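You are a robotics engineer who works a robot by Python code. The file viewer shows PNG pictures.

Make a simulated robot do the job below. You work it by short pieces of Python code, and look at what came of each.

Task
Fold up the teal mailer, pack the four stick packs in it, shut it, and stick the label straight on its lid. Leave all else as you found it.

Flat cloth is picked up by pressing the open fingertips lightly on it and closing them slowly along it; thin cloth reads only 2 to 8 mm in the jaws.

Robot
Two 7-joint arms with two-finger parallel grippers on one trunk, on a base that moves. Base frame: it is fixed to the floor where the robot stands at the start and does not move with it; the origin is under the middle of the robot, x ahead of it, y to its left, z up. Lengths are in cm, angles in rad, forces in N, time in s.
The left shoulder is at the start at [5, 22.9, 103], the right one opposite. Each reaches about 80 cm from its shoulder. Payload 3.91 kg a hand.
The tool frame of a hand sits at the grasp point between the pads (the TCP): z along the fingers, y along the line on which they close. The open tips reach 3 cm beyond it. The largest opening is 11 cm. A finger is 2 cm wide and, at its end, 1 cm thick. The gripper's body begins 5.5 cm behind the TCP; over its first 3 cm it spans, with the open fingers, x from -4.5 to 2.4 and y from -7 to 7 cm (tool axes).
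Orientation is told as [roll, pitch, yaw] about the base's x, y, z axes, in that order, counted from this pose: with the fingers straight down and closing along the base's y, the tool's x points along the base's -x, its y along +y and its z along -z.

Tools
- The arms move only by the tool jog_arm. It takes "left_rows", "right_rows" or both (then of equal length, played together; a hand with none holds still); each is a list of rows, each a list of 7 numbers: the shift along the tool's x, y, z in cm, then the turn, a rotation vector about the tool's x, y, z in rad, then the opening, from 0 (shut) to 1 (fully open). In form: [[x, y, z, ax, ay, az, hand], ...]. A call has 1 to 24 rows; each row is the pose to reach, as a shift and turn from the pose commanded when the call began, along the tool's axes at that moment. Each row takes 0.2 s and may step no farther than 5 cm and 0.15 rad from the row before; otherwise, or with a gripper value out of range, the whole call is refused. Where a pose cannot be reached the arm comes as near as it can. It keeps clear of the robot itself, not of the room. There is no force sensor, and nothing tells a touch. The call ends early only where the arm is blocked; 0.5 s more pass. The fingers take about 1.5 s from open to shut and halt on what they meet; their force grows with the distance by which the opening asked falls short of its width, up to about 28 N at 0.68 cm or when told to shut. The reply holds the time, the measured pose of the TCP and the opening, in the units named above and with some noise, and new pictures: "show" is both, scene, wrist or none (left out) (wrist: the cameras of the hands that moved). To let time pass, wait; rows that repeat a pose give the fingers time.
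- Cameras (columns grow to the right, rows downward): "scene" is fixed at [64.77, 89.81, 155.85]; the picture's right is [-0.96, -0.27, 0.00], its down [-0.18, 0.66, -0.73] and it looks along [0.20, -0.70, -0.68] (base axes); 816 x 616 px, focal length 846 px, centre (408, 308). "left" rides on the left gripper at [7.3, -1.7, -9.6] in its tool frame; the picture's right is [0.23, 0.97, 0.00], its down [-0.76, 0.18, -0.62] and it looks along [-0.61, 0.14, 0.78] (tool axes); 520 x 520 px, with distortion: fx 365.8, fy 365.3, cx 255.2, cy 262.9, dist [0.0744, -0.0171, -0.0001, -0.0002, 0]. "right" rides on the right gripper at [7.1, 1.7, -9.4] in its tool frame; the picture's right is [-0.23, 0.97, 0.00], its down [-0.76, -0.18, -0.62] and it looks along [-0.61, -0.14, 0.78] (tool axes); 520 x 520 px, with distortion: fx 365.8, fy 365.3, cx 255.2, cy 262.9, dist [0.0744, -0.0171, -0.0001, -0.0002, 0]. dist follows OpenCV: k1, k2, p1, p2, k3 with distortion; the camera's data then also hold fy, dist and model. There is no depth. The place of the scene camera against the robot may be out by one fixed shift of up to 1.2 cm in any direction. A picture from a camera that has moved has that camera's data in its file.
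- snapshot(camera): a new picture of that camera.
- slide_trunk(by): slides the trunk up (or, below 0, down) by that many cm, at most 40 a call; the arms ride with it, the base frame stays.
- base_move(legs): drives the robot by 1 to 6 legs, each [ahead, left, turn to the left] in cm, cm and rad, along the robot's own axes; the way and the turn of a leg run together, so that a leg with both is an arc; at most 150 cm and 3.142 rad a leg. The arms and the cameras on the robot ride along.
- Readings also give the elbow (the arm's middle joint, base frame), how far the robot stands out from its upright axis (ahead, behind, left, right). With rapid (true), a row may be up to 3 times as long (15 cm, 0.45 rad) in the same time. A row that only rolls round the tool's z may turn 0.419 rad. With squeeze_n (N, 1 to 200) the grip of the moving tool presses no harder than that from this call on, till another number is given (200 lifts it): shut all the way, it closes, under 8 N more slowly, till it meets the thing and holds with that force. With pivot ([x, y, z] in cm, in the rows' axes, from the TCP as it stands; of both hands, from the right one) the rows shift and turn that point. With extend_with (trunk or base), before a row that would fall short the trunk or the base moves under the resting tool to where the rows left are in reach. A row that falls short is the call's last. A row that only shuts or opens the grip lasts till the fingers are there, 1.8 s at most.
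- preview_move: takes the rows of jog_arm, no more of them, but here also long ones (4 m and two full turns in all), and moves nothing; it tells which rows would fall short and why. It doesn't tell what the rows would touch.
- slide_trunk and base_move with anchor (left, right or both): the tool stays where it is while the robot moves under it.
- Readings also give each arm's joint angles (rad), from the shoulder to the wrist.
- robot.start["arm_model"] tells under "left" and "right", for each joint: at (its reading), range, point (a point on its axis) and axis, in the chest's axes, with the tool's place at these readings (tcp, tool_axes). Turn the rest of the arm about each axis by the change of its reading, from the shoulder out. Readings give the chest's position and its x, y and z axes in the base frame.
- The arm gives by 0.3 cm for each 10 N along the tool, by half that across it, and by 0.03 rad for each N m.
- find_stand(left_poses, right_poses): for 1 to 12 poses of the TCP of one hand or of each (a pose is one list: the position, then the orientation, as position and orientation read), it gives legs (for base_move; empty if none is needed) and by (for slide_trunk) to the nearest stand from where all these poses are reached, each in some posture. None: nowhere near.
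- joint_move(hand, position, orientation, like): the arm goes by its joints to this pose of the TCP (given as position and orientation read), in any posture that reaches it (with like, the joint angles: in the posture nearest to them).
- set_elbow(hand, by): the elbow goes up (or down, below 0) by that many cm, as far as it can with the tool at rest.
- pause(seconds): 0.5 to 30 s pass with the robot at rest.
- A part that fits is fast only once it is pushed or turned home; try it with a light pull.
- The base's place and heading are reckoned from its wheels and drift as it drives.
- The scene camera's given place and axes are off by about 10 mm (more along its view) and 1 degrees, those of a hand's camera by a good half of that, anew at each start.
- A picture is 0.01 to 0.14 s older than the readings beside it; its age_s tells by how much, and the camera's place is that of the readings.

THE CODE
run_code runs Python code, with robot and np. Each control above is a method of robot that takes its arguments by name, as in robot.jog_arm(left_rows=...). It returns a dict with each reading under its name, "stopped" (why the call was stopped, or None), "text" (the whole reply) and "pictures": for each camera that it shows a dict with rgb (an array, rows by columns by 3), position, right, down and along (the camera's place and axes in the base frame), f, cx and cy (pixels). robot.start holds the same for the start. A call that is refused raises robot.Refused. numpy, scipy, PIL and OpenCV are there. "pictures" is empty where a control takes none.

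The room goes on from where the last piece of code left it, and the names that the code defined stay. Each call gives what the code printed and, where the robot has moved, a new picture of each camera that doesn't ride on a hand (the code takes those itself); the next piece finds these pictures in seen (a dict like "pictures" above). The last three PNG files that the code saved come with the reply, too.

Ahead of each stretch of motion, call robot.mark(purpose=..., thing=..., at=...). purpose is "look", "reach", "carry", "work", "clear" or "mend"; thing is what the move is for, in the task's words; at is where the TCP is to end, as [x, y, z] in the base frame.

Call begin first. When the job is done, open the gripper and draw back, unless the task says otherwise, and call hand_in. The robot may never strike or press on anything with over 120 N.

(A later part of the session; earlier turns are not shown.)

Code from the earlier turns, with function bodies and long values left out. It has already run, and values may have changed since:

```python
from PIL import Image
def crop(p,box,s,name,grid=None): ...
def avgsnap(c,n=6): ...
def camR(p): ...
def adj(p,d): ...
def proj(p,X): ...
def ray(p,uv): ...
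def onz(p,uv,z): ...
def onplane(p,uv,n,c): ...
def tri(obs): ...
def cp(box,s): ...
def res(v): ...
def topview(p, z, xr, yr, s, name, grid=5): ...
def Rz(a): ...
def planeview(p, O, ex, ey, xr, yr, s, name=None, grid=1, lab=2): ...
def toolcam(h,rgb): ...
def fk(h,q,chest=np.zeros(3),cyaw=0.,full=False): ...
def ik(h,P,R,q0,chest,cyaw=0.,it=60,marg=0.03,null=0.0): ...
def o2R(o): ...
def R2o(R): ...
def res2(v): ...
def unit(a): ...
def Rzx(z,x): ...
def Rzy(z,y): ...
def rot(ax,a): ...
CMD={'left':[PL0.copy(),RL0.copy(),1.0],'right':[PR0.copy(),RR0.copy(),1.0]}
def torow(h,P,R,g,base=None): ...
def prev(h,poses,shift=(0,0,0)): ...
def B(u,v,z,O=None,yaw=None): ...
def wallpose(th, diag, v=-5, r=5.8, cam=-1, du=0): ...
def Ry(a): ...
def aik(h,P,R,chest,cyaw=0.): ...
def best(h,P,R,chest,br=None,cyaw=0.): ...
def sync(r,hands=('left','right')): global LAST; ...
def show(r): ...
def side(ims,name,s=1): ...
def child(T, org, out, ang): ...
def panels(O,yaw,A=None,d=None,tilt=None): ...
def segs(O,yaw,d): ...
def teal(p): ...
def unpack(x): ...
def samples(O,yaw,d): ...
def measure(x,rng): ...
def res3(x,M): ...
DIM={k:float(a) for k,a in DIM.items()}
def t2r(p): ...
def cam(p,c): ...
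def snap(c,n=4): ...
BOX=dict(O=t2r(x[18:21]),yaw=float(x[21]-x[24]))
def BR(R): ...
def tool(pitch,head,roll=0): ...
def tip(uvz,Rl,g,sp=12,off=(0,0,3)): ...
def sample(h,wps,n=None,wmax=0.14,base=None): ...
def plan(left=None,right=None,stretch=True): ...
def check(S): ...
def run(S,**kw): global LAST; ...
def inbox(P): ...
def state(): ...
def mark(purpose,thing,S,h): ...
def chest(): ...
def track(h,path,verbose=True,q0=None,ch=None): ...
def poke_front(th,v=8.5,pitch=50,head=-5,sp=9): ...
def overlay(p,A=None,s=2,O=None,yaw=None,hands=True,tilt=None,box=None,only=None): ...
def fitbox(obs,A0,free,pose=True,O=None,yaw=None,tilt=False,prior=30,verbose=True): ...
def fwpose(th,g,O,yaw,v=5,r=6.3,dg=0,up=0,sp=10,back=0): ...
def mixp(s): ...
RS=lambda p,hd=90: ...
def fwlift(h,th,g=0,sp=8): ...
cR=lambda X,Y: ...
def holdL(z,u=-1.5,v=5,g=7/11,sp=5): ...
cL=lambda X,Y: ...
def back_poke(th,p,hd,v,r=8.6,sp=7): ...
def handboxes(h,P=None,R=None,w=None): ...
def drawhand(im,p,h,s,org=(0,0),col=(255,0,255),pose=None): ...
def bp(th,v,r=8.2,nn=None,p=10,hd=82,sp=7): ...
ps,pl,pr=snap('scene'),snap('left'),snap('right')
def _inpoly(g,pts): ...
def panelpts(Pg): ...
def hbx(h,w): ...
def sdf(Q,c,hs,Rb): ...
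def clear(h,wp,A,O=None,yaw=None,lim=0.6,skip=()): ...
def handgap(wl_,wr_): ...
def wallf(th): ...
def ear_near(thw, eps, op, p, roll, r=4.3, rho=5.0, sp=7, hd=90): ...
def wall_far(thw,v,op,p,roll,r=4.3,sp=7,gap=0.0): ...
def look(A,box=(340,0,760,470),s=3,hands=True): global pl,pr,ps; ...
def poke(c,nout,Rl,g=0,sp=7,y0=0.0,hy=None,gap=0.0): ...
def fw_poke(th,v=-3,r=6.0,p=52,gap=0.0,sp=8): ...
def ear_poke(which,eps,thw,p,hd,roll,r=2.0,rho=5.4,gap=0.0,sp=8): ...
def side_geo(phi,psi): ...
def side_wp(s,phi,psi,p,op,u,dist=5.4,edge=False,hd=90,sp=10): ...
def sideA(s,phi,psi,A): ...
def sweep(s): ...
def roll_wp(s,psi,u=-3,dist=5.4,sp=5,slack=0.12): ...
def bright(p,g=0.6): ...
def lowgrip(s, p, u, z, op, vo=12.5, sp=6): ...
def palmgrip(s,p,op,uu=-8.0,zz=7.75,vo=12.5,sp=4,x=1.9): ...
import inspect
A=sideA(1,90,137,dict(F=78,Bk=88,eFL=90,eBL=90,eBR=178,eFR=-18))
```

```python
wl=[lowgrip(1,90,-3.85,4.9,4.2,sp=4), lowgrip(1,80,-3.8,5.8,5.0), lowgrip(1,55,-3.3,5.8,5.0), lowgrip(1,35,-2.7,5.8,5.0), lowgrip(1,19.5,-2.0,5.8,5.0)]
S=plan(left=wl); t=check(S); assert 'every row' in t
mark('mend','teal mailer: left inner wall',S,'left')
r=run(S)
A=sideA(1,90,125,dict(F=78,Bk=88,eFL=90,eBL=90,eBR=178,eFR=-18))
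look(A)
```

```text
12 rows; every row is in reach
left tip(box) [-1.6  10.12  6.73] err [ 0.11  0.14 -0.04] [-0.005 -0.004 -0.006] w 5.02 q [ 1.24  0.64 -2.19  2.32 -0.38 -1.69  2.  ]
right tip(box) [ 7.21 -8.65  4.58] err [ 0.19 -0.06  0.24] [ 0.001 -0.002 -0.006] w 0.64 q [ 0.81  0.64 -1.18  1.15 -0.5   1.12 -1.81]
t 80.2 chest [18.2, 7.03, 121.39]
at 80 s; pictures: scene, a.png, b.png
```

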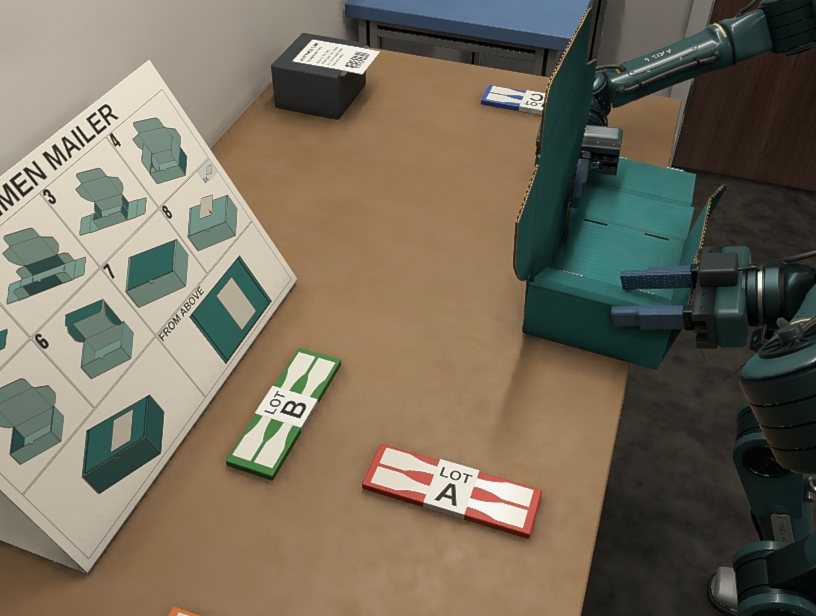

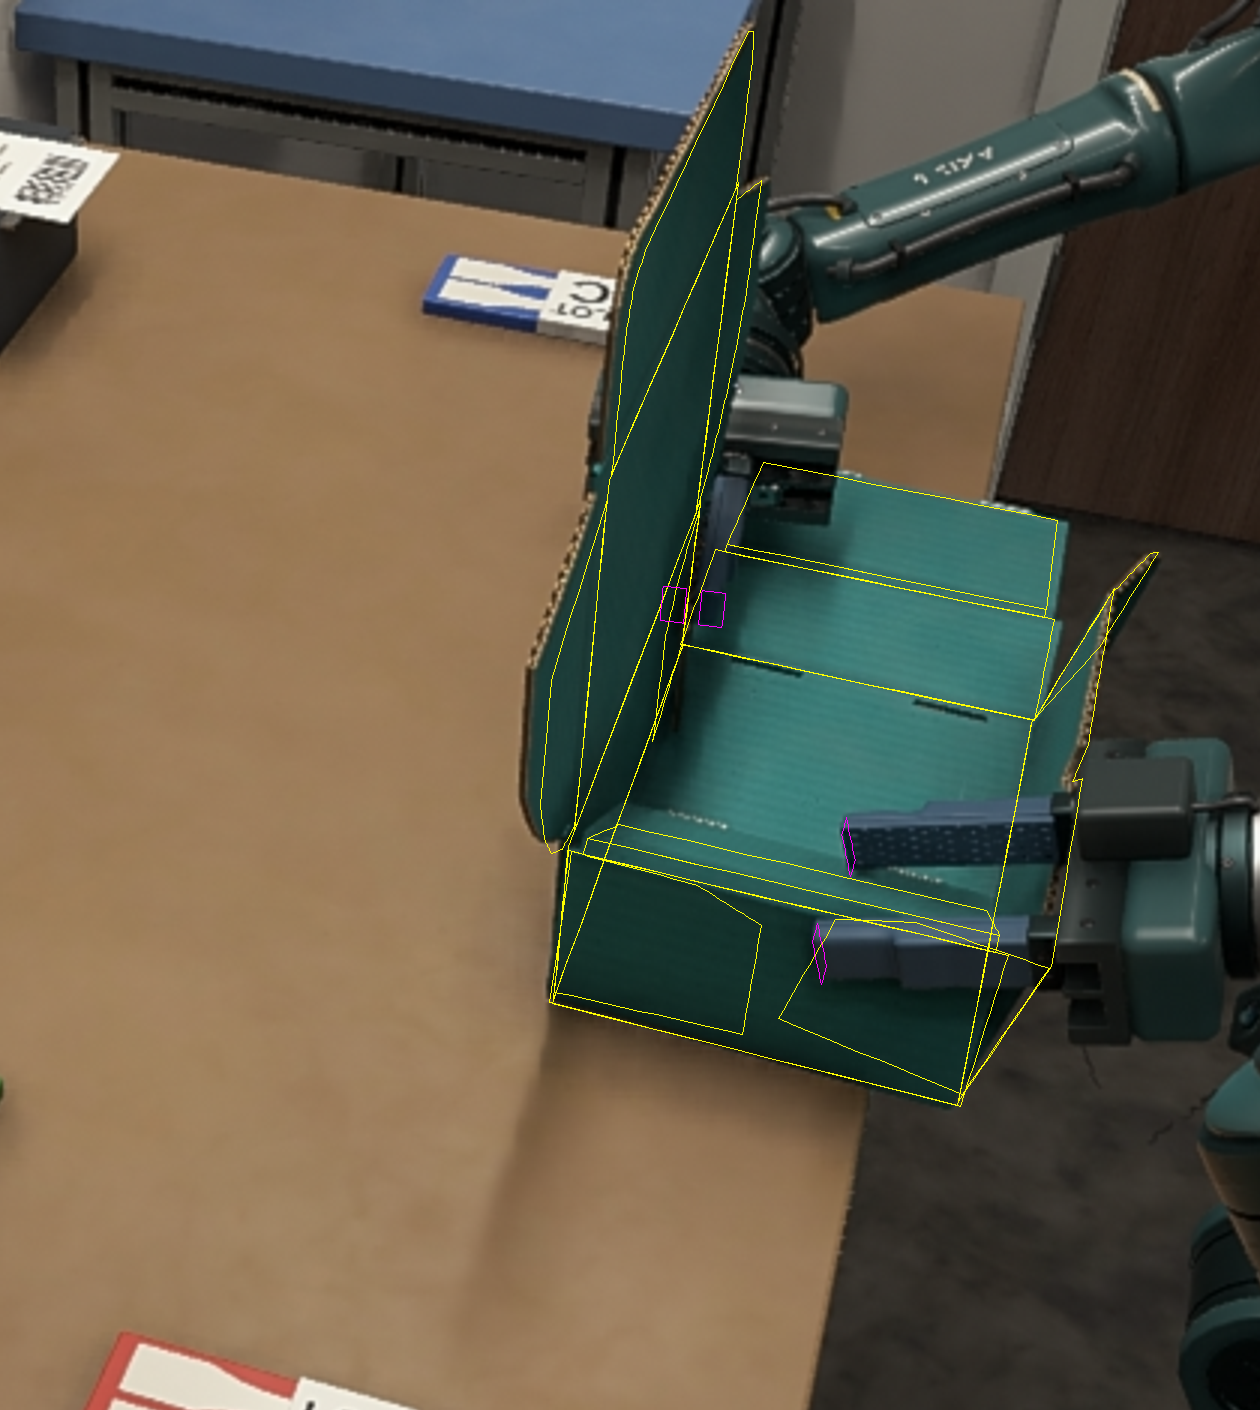

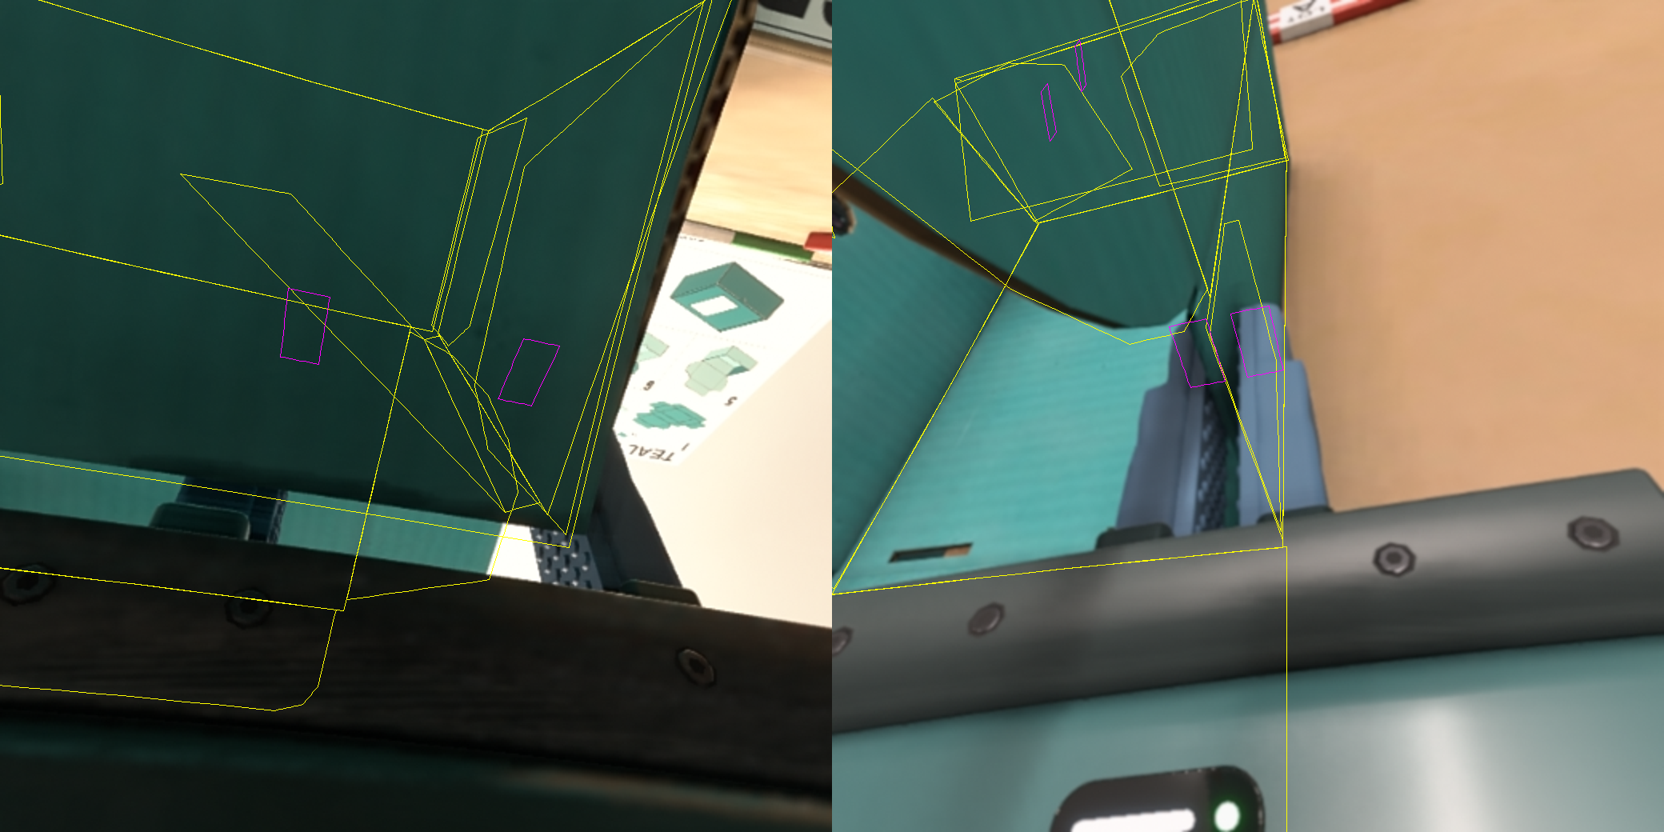

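```python
wp=palmgrip(1,19.5,5)
print(inbox(wp[0]) if callable(inbox) else None, inbox(CMD['left'][0]))
print(clear('left',wp,sideA(1,90,122,dict(F=90,Bk=88,eFL=90,eBL=90,eBR=178,eFR=-18))))
S=plan(left=[wp]); t=check(S); assert 'every row' in t
mark('work','teal mailer: front wall',S,'left')
r=run(S)
A=sideA(1,90,122,dict(F=89,Bk=88,eFL=90,eBL=90,eBR=178,eFR=-18))
look(A)
```

```text
[-2.181 10.     7.705] [-4.541 10.     7.761]
rail/F 0.0, tip+/eFL 0.5, fin+/eFL 0.5, rail/eFL 0.2, tip+/eBL 0.5, tip+/oL 0.1, fin+/oL 0.1, rail/oL 0.0, tip+/sL 0.2, fin+/sL 0.2, rail/sL 0.3, tip-/iL -0.0, rail/iL 0.3
3 rows; every row is in reach
left tip(box) [ 0.78 10.1   6.59] err [ 0.14  0.12 -0.11] [-0.004 -0.001 -0.006] w 5.06 q [ 1.22  0.68 -2.1   2.26 -0.36 -1.6   1.95]
right tip(box) [ 7.26 -8.67  4.54] err [ 0.24 -0.08  0.21] [-0.001 -0.    -0.008] w 0.65 q [ 0.81  0.64 -1.18  1.15 -0.5   1.11 -1.81]
t 81.3 chest [18.21, 7.02, 121.34]
at 81 s; pictures: scene, a.png, b.png
```

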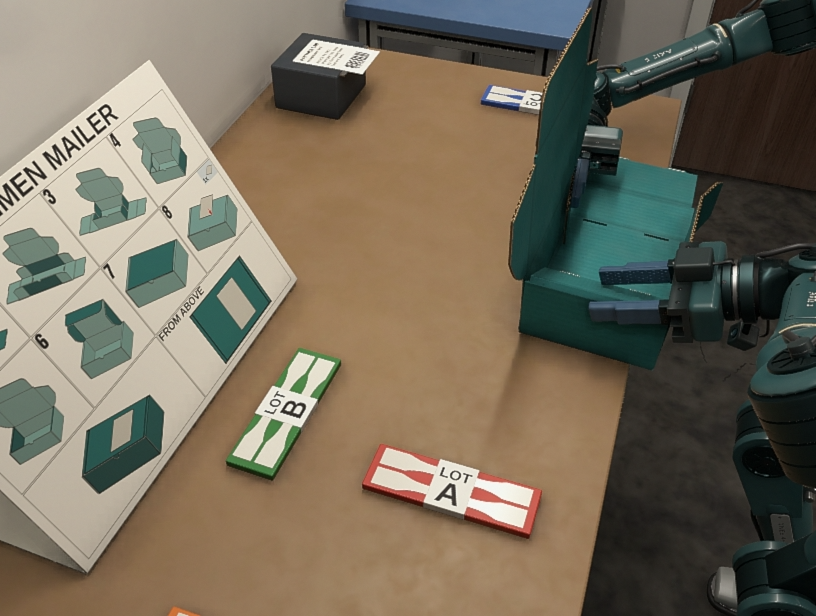

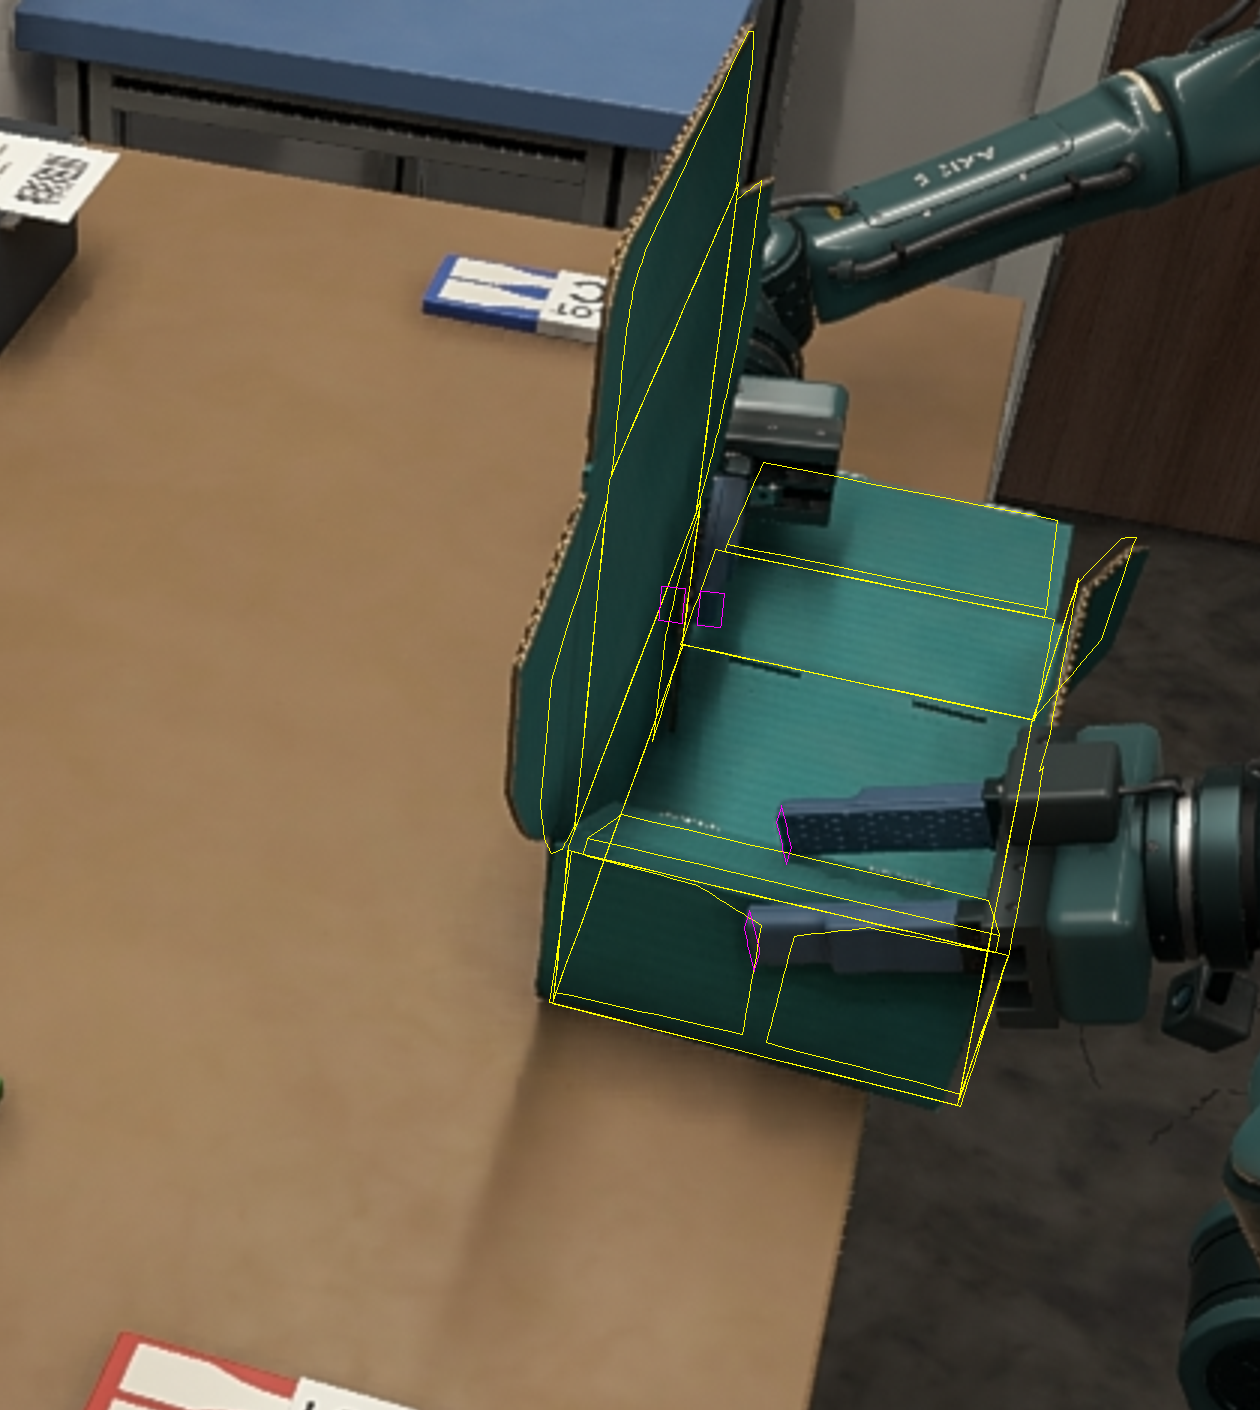

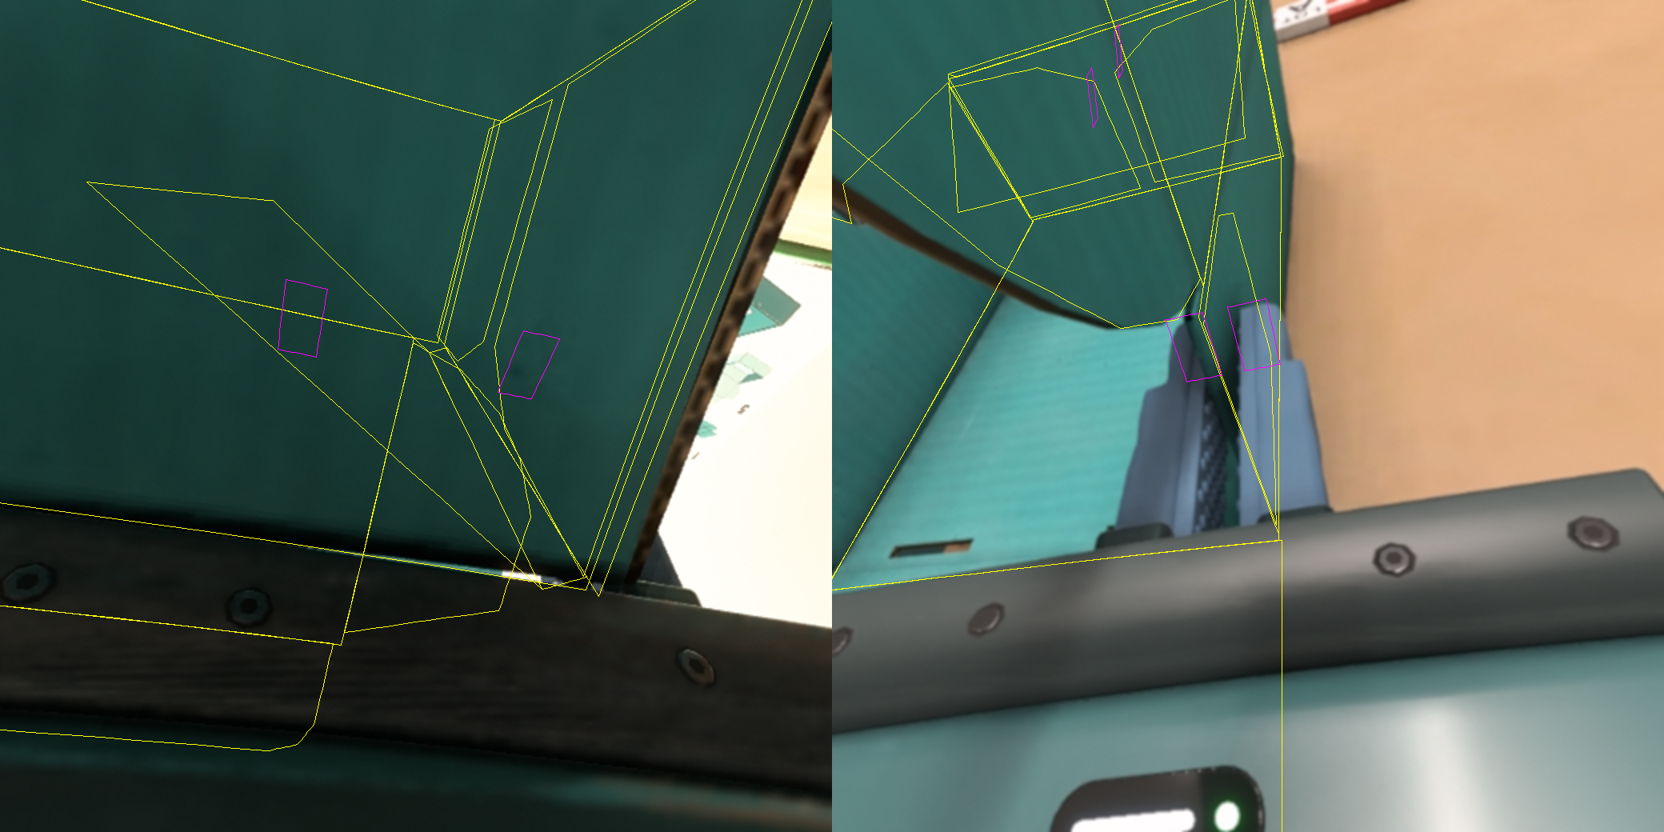

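```python
box=(500,150,740,390); s=6
im=Image.fromarray(ps['rgb']).crop(box).resize((240*s,240*s),Image.BICUBIC)
arr=np.array(im).astype(float); arr=255*(arr/255)**0.65
Image.fromarray(arr.astype(np.uint8)).save('a.png')
```

```text
at 81 s; pictures: a.png
```

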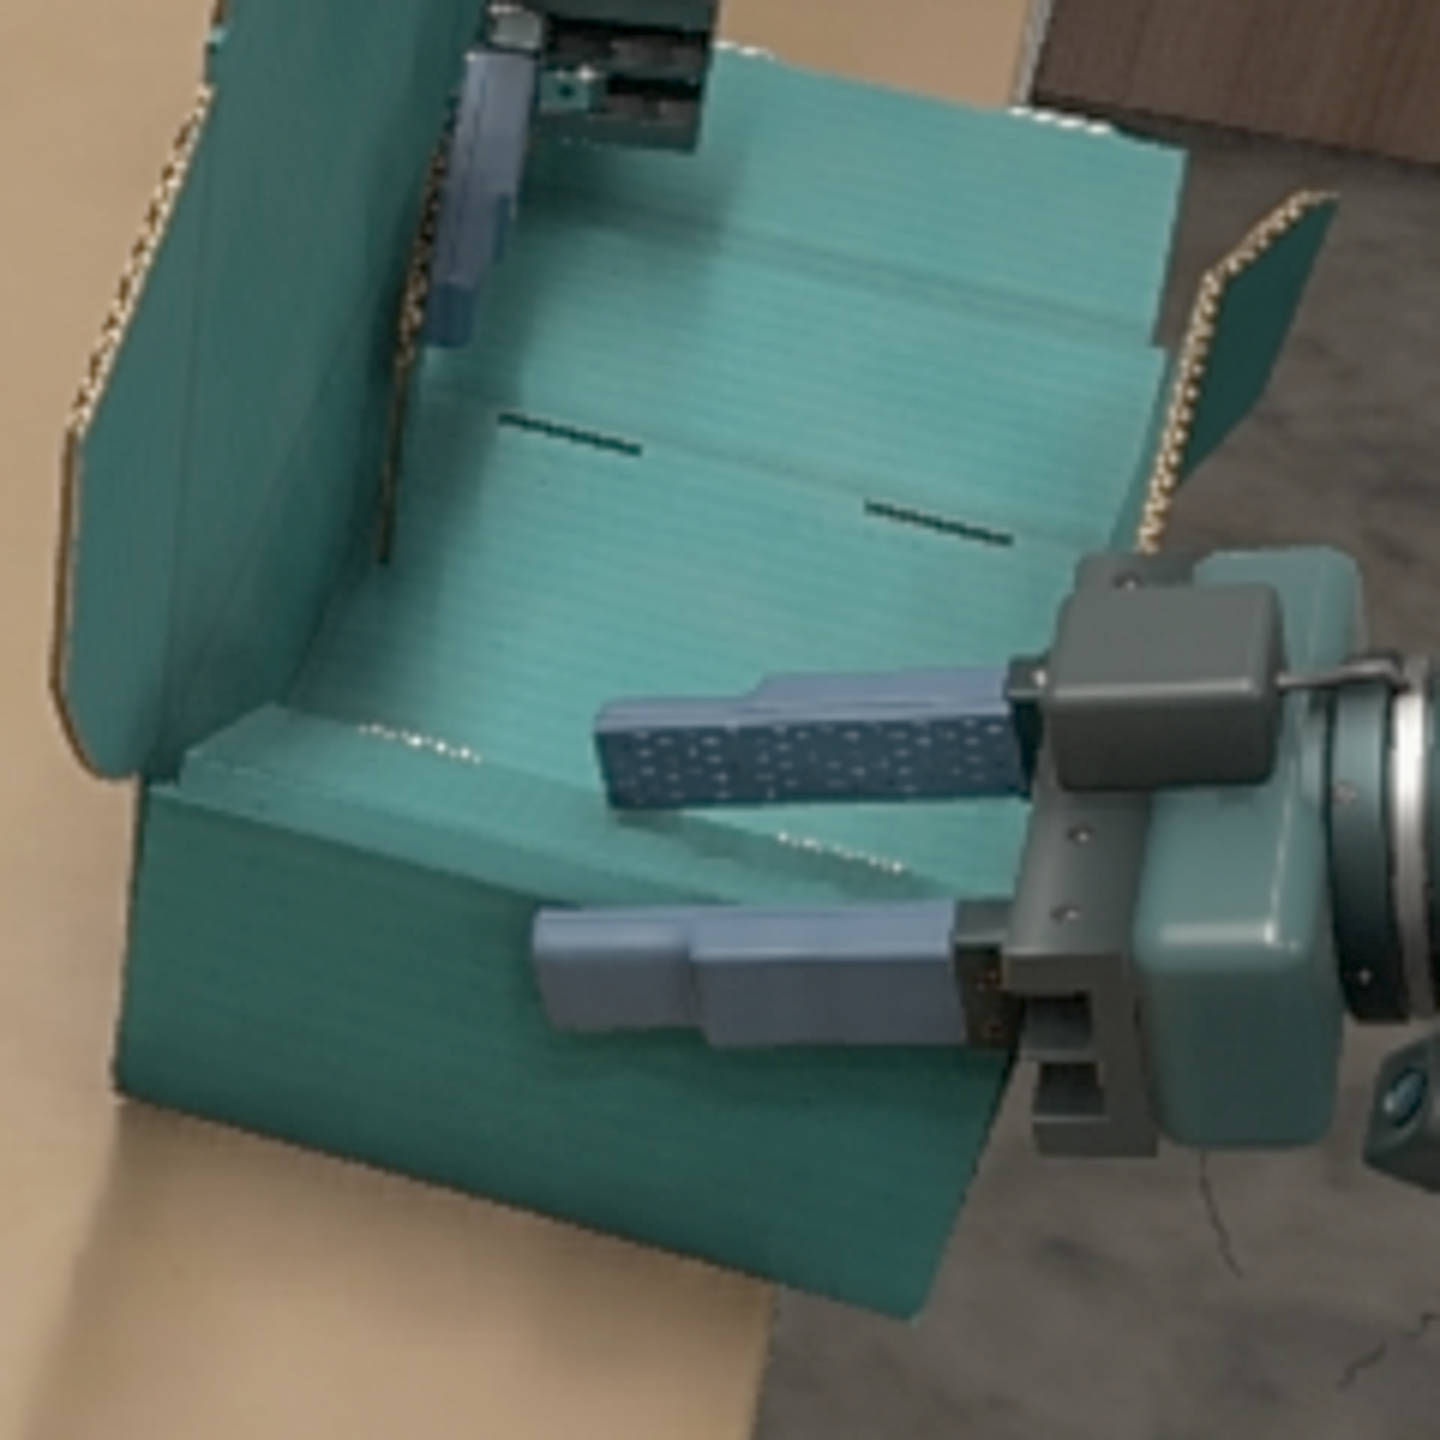

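```python
c=cp(box,s)
obs=[(ps,'fl',(5.7,-11.45),c(500,415)),(ps,'fl',(2.5,-11.45),c(641,453)),(ps,'fl',(-2.5,-11.45),c(866,505)),(ps,'fl',(-5.7,-11.45),c(1012,542)),
(ps,'fl',(7.8,12.3,-0.2),c(118,1095)),(ps,'fl',(-7.8,12.3,-0.2),c(917,1320)),
(ps,'F',(7.7,11.85,-0.14),c(1210,280)),(ps,'oL',(7.78,-7.8,-0.28),c(145,790))]
A0=sideA(1,90,122,dict(F=85,Bk=88,eFL=90,eBL=90,eBR=178,eFR=-18))
W,T,Pg=panels(BOX['O'],BOX['yaw'],A0)
print([inbox(T['F'][0]@np.array([7.7,y,0])+T['F'][1]).round(1) for y in (-11.85,11.85)],[inbox(T['oL'][0]@np.array([7.7,y,0])+T['oL'][1]).round(1) for y in (-7.8,7.8)])
o,y,A1,tl=fitbox(obs,A0,['F','oL'])
print(inbox(o))
```

```text
[array([-8.4, 11.8,  7.7]), array([ -8.4, -11.8,   7.7])] [array([ 7.8, 12.1,  7.7]), array([-7.8, 12.1,  7.7])]
O [61.35  8.98 86.24] yaw -0.096 {'F': 89.0, 'oL': 89.7} tilt [ 0. -0.] res [0.4 0.4 0.2 0.6 2.1 0.6 2.7 0.3]
[ 0.261 -0.143 -0.   ]
at 81 s; pictures: none, as the robot has not moved
```

```python
P,R,g=CMD['left']
BOX['O']=o.copy(); BOX['yaw']=y
pu=inbox(P+R@np.array([1.9,0,-5.5])); print('palm',pu.round(2))
UU=pu[0]+0.05
wl=[palmgrip(1,28,4.6,uu=UU),palmgrip(1,36,3.3,uu=UU)]
S=plan(left=wl); t=check(S); assert 'every row' in t
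mark('work','teal mailer: left inner wall',S,'left')
r=run(S)
A=sideA(1,90,152,dict(F=89,Bk=88,eFL=90,eBL=90,eBR=178,eFR=-18))
look(A,box=(480,120,760,400),s=5)
```

```text
palm [-8.62  9.84  7.75]
3 rows; every row is in reach
left tip(box) [-0.26 10.74  4.36] err [ 0.3  -0.12  0.06] [-0.006 -0.005 -0.003] w 3.33 q [ 1.31  0.74 -2.05  2.29  0.   -1.4   1.86]
right tip(box) [ 7.24 -8.27  4.54] err [ 0.19 -0.08  0.2 ] [ 0.001  0.001 -0.003] w 0.64 q [ 0.81  0.64 -1.18  1.14 -0.5   1.12 -1.81]
t 82.4 chest [18.19, 7.02, 121.44]
at 82 s; pictures: scene, a.png, b.png
```

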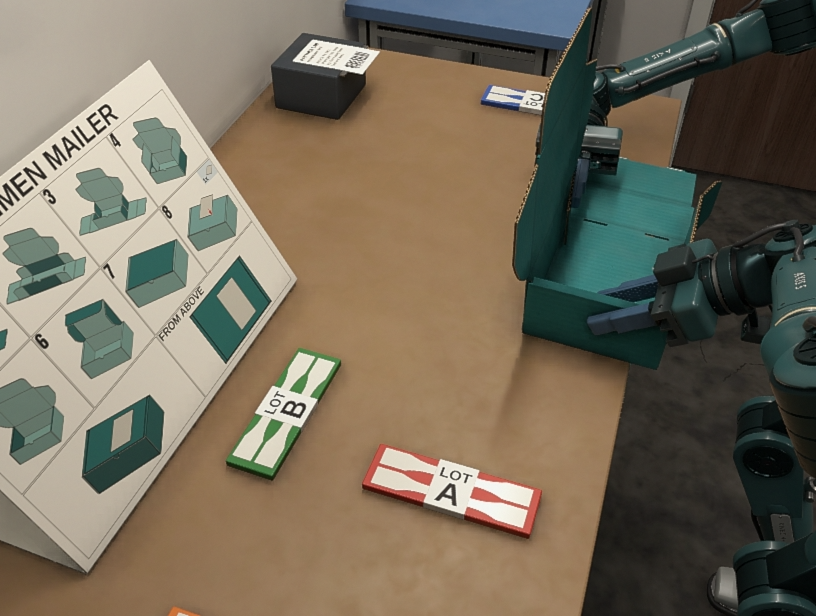

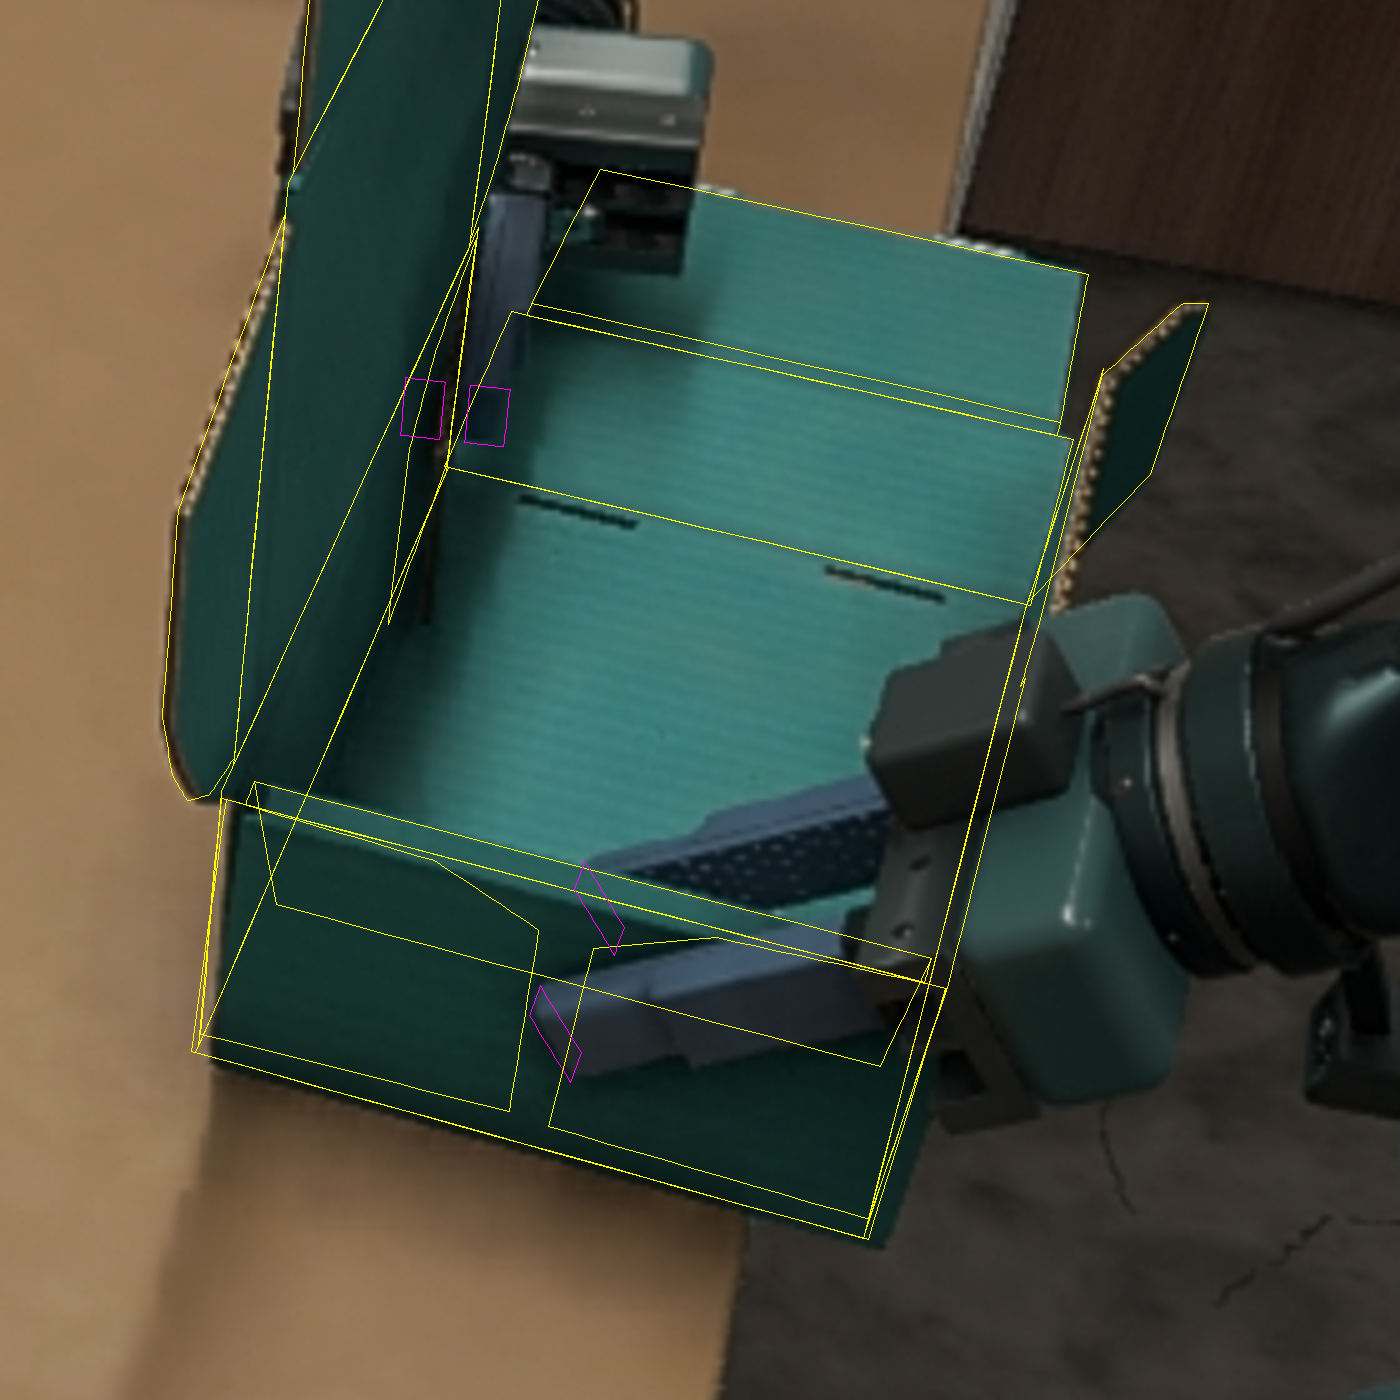

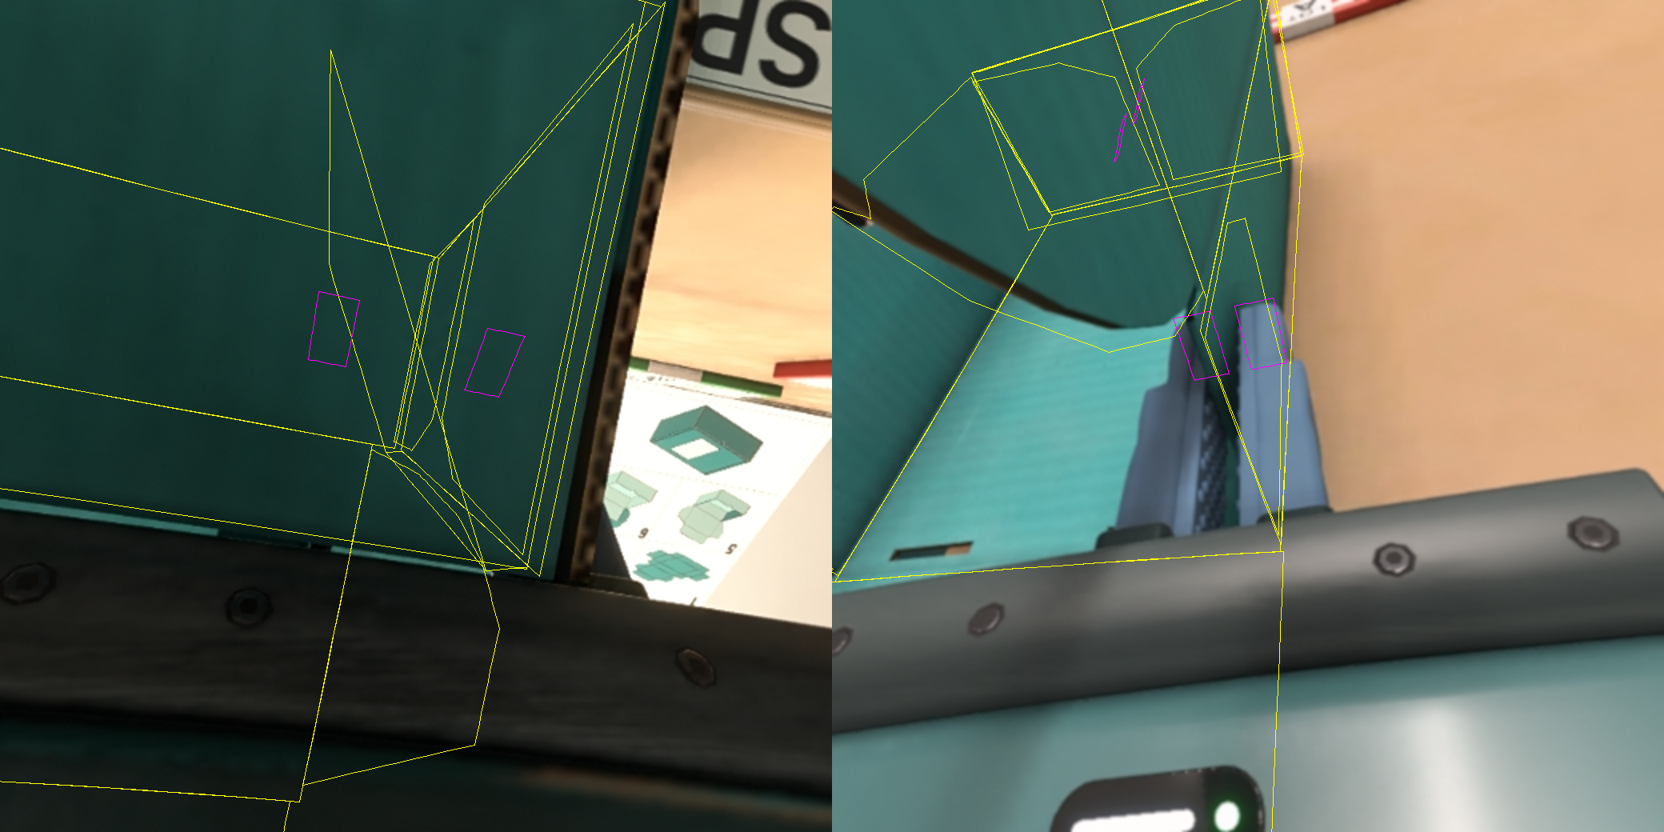

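```python
c=cp((480,120,760,400),5)
obs=[(ps,'fl',(5.7,-11.45),c(520,498)),(ps,'fl',(2.5,-11.45),c(636,525)),(ps,'fl',(-2.5,-11.45),c(825,569)),(ps,'fl',(-5.7,-11.45),c(945,600)),
(ps,'fl',(7.8,12.3,-0.2),c(212,1068)),(ps,'fl',(-7.8,12.3,-0.2),c(885,1247)),
(ps,'F',(7.7,11.85,-0.14),c(1105,378)),(ps,'oL',(7.78,-7.8,-0.28),c(235,812))]
o,y,A1,tl=fitbox(obs,A,['F','oL'])
P,R,g=CMD['left']
BOX['O']=o.copy(); BOX['yaw']=y
pu=inbox(P+R@np.array([1.9,0,-5.5])); print('palm',pu.round(2)); UU=pu[0]+0.1
wl=[palmgrip(1,40,2.0,uu=UU,vo=12.45),palmgrip(1,42,1.1,uu=UU,vo=12.4)]
wl.append((wl[-1][0],wl[-1][1],0,4,0.2))
S=plan(left=wl); t=check(S); assert 'every row' in t
mark('work','teal mailer: left inner wall',S,'left')
r=run(S)
A=sideA(1,90,178,dict(F=89,Bk=88,eFL=90,eBL=90,eBR=178,eFR=-18))
look(A,box=(480,120,760,400),s=5)
print(r['text'])
```

```text
O [61.13  8.92 86.24] yaw -0.082 {'F': 90.2, 'oL': 89.9} tilt [ 0. -0.] res [0.4 0.1 0.1 1.  1.7 1.  2.8 0.9]
palm [-8.21 11.05  7.75]
3 rows; every row is in reach
left tip(box) [-0.35 12.02  3.6 ] err [0.18 0.16 0.13] [ 0.001  0.002 -0.004] w 0.87 q [ 1.34  0.78 -2.03  2.28  0.15 -1.34  1.81]
right tip(box) [ 7.34 -8.27  4.53] err [ 0.2  -0.06  0.2 ] [-0.     0.003 -0.002] w 0.64 q [ 0.81  0.64 -1.18  1.14 -0.5   1.12 -1.81]
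t 83.5 chest [18.21, 7.03, 121.44]
clock: 83.5
left_position: [59.55, 21.11, 91.85]
left_orientation: [0.002, -0.836, -0.088]
left_gripper_width: 0.87
left_joint angles: [1.344, 0.778, -2.026, 2.285, 0.152, -1.335, 1.808]
left_elbow: [45.52, 50.58, 115.19]
right_position: [67.88, -2.9, 91.18]
right_orientation: [-0.389, 1.424, -1.926]
right_gripper_width: 0.64
right_joint angles: [0.813, 0.639, -1.176, 1.141, -0.503, 1.121, -1.813]
right_elbow: [42.55, -32.62, 104.18]
left joints allow a turn about the tool's z of: [5.236, -2.793]
trunk travel left (down, up): [-43.4, 6.9]
robot x, y, heading: [18.1, 6.79, 0.001]
stands out: [55.7, 29.5, 50.2, 46.8]
chest position: [18.21, 7.03, 121.44]
chest axes: [[1.0, 0.0025, 0.0], [-0.0025, 1.0, 0.0], [0.0, 0.0, 1.0]]
at 84 s; pictures: scene, a.png, b.png
```

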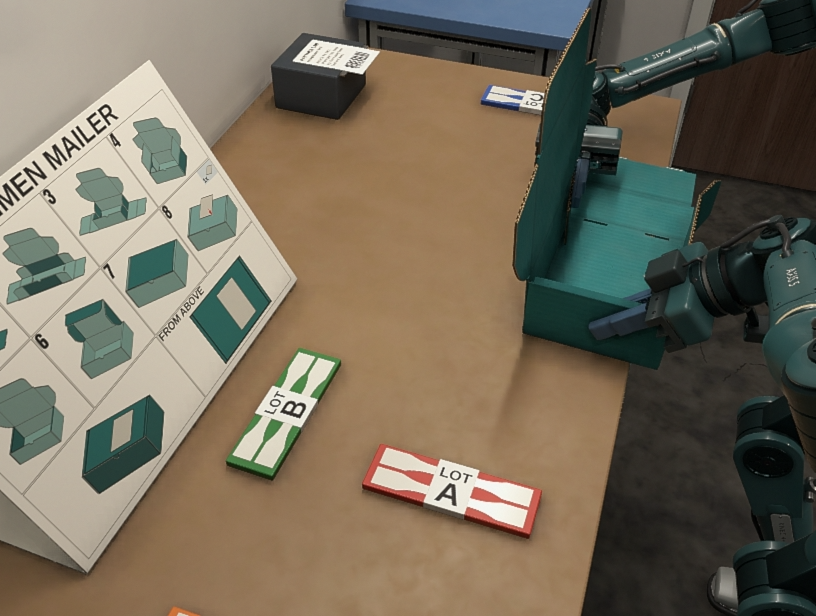

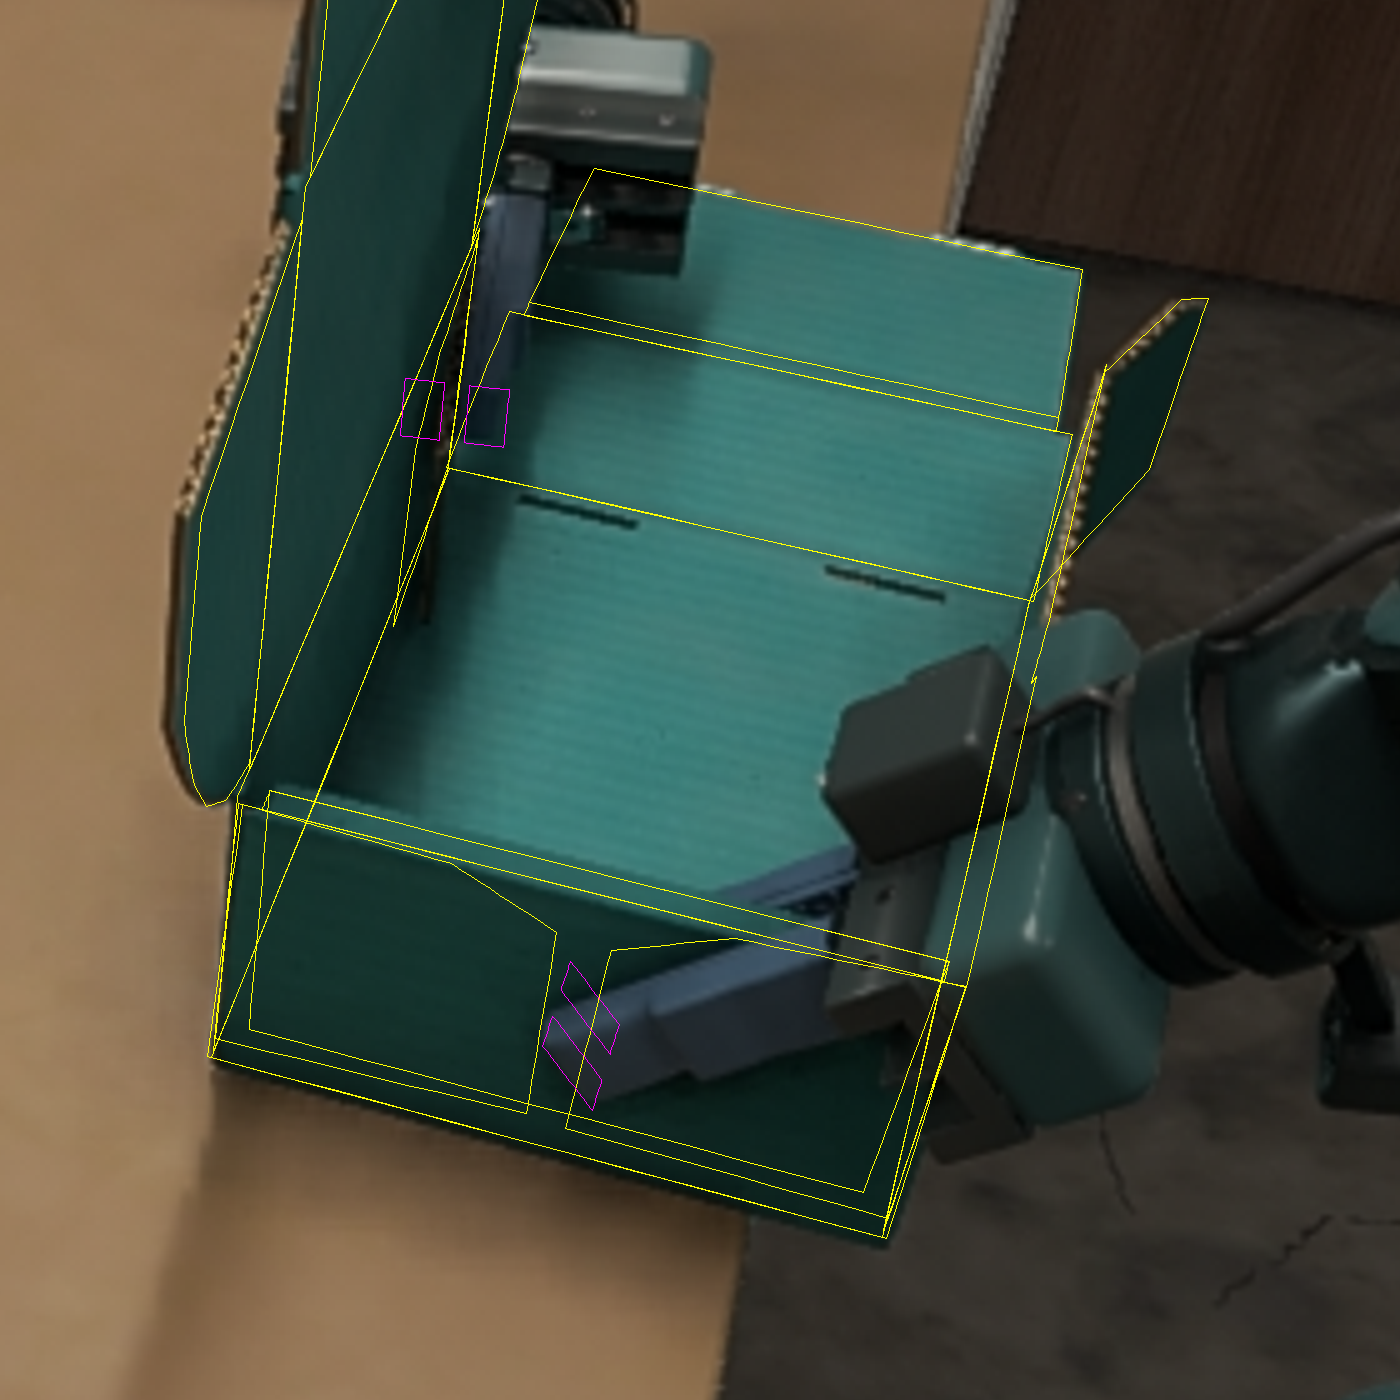

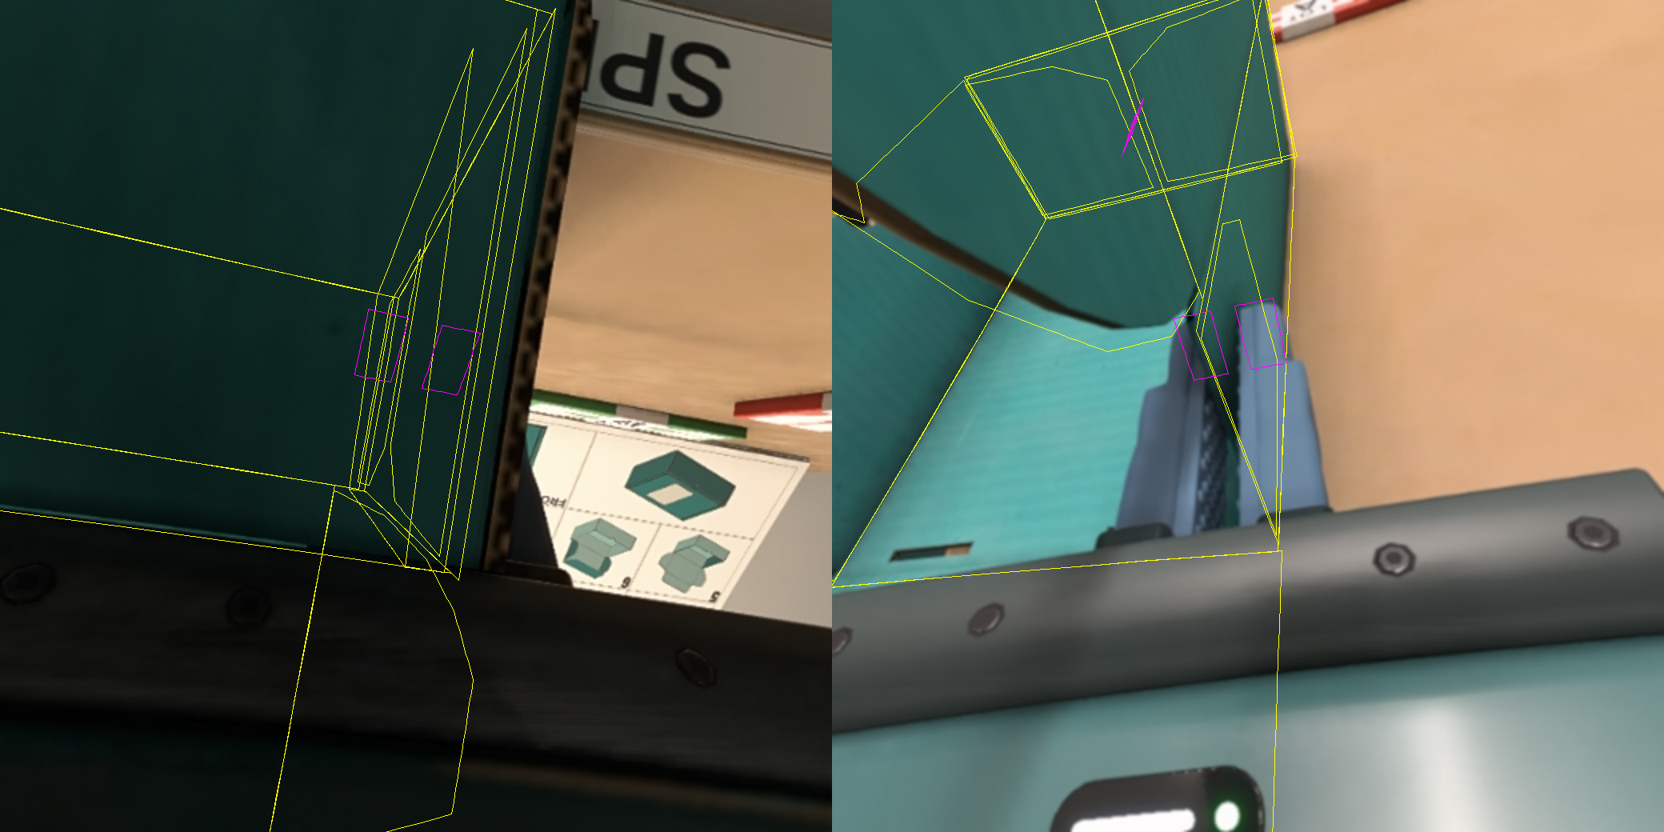

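```python
def pg2(s,p,op,uu,zz,vc,sp=4,x=2.08,z=-5.22):
    return tip((uu,s*vc,zz),tool(p,0,0),op/11,sp,off=(x,0,z))
P,R,g=CMD['left']; pu=inbox(P+R@np.array([2.08,0,-5.22])); print(pu.round(2))
wl=[pg2(1,43,1.1,pu[0],pu[2],11.75)+(0.3,),pg2(1,60,1.1,pu[0],pu[2]+0.1,11.7),pg2(1,60,1.05,pu[0]+0.05,pu[2]-0.75,11.7,sp=2)]
S=plan(left=wl); t=check(S); assert 'every row' in t
mark('work','teal mailer: left inner wall',S,'left')
r=run(S)
look(A,box=(480,120,760,400),s=5)
print([k for k in r if not k.startswith(('left','right'))], 'click' in r['text'])
```

```text
[-8.02 11.85  7.43]
6 rows; every row is in reach
left tip(box) [-2.01 11.91  1.36] err [0.08 0.19 0.77] [0.005 0.005 0.002] w 1.06 q [ 1.41  0.75 -1.97  2.2   0.61 -1.23  1.64]
right tip(box) [ 7.17 -8.36  4.53] err [ 0.03 -0.13  0.2 ] [-0.002  0.001 -0.   ] w 0.64 q [ 0.81  0.63 -1.18  1.13 -0.5   1.13 -1.82]
t 85.8 chest [18.12, 6.94, 121.66]
['stopped', 'text', 'clock', 'trunk travel left (down, up)', 'robot x, y, heading', 'stands out', 'chest position', 'chest axes', 'pictures'] False
at 86 s; pictures: scene, a.png, b.png
```

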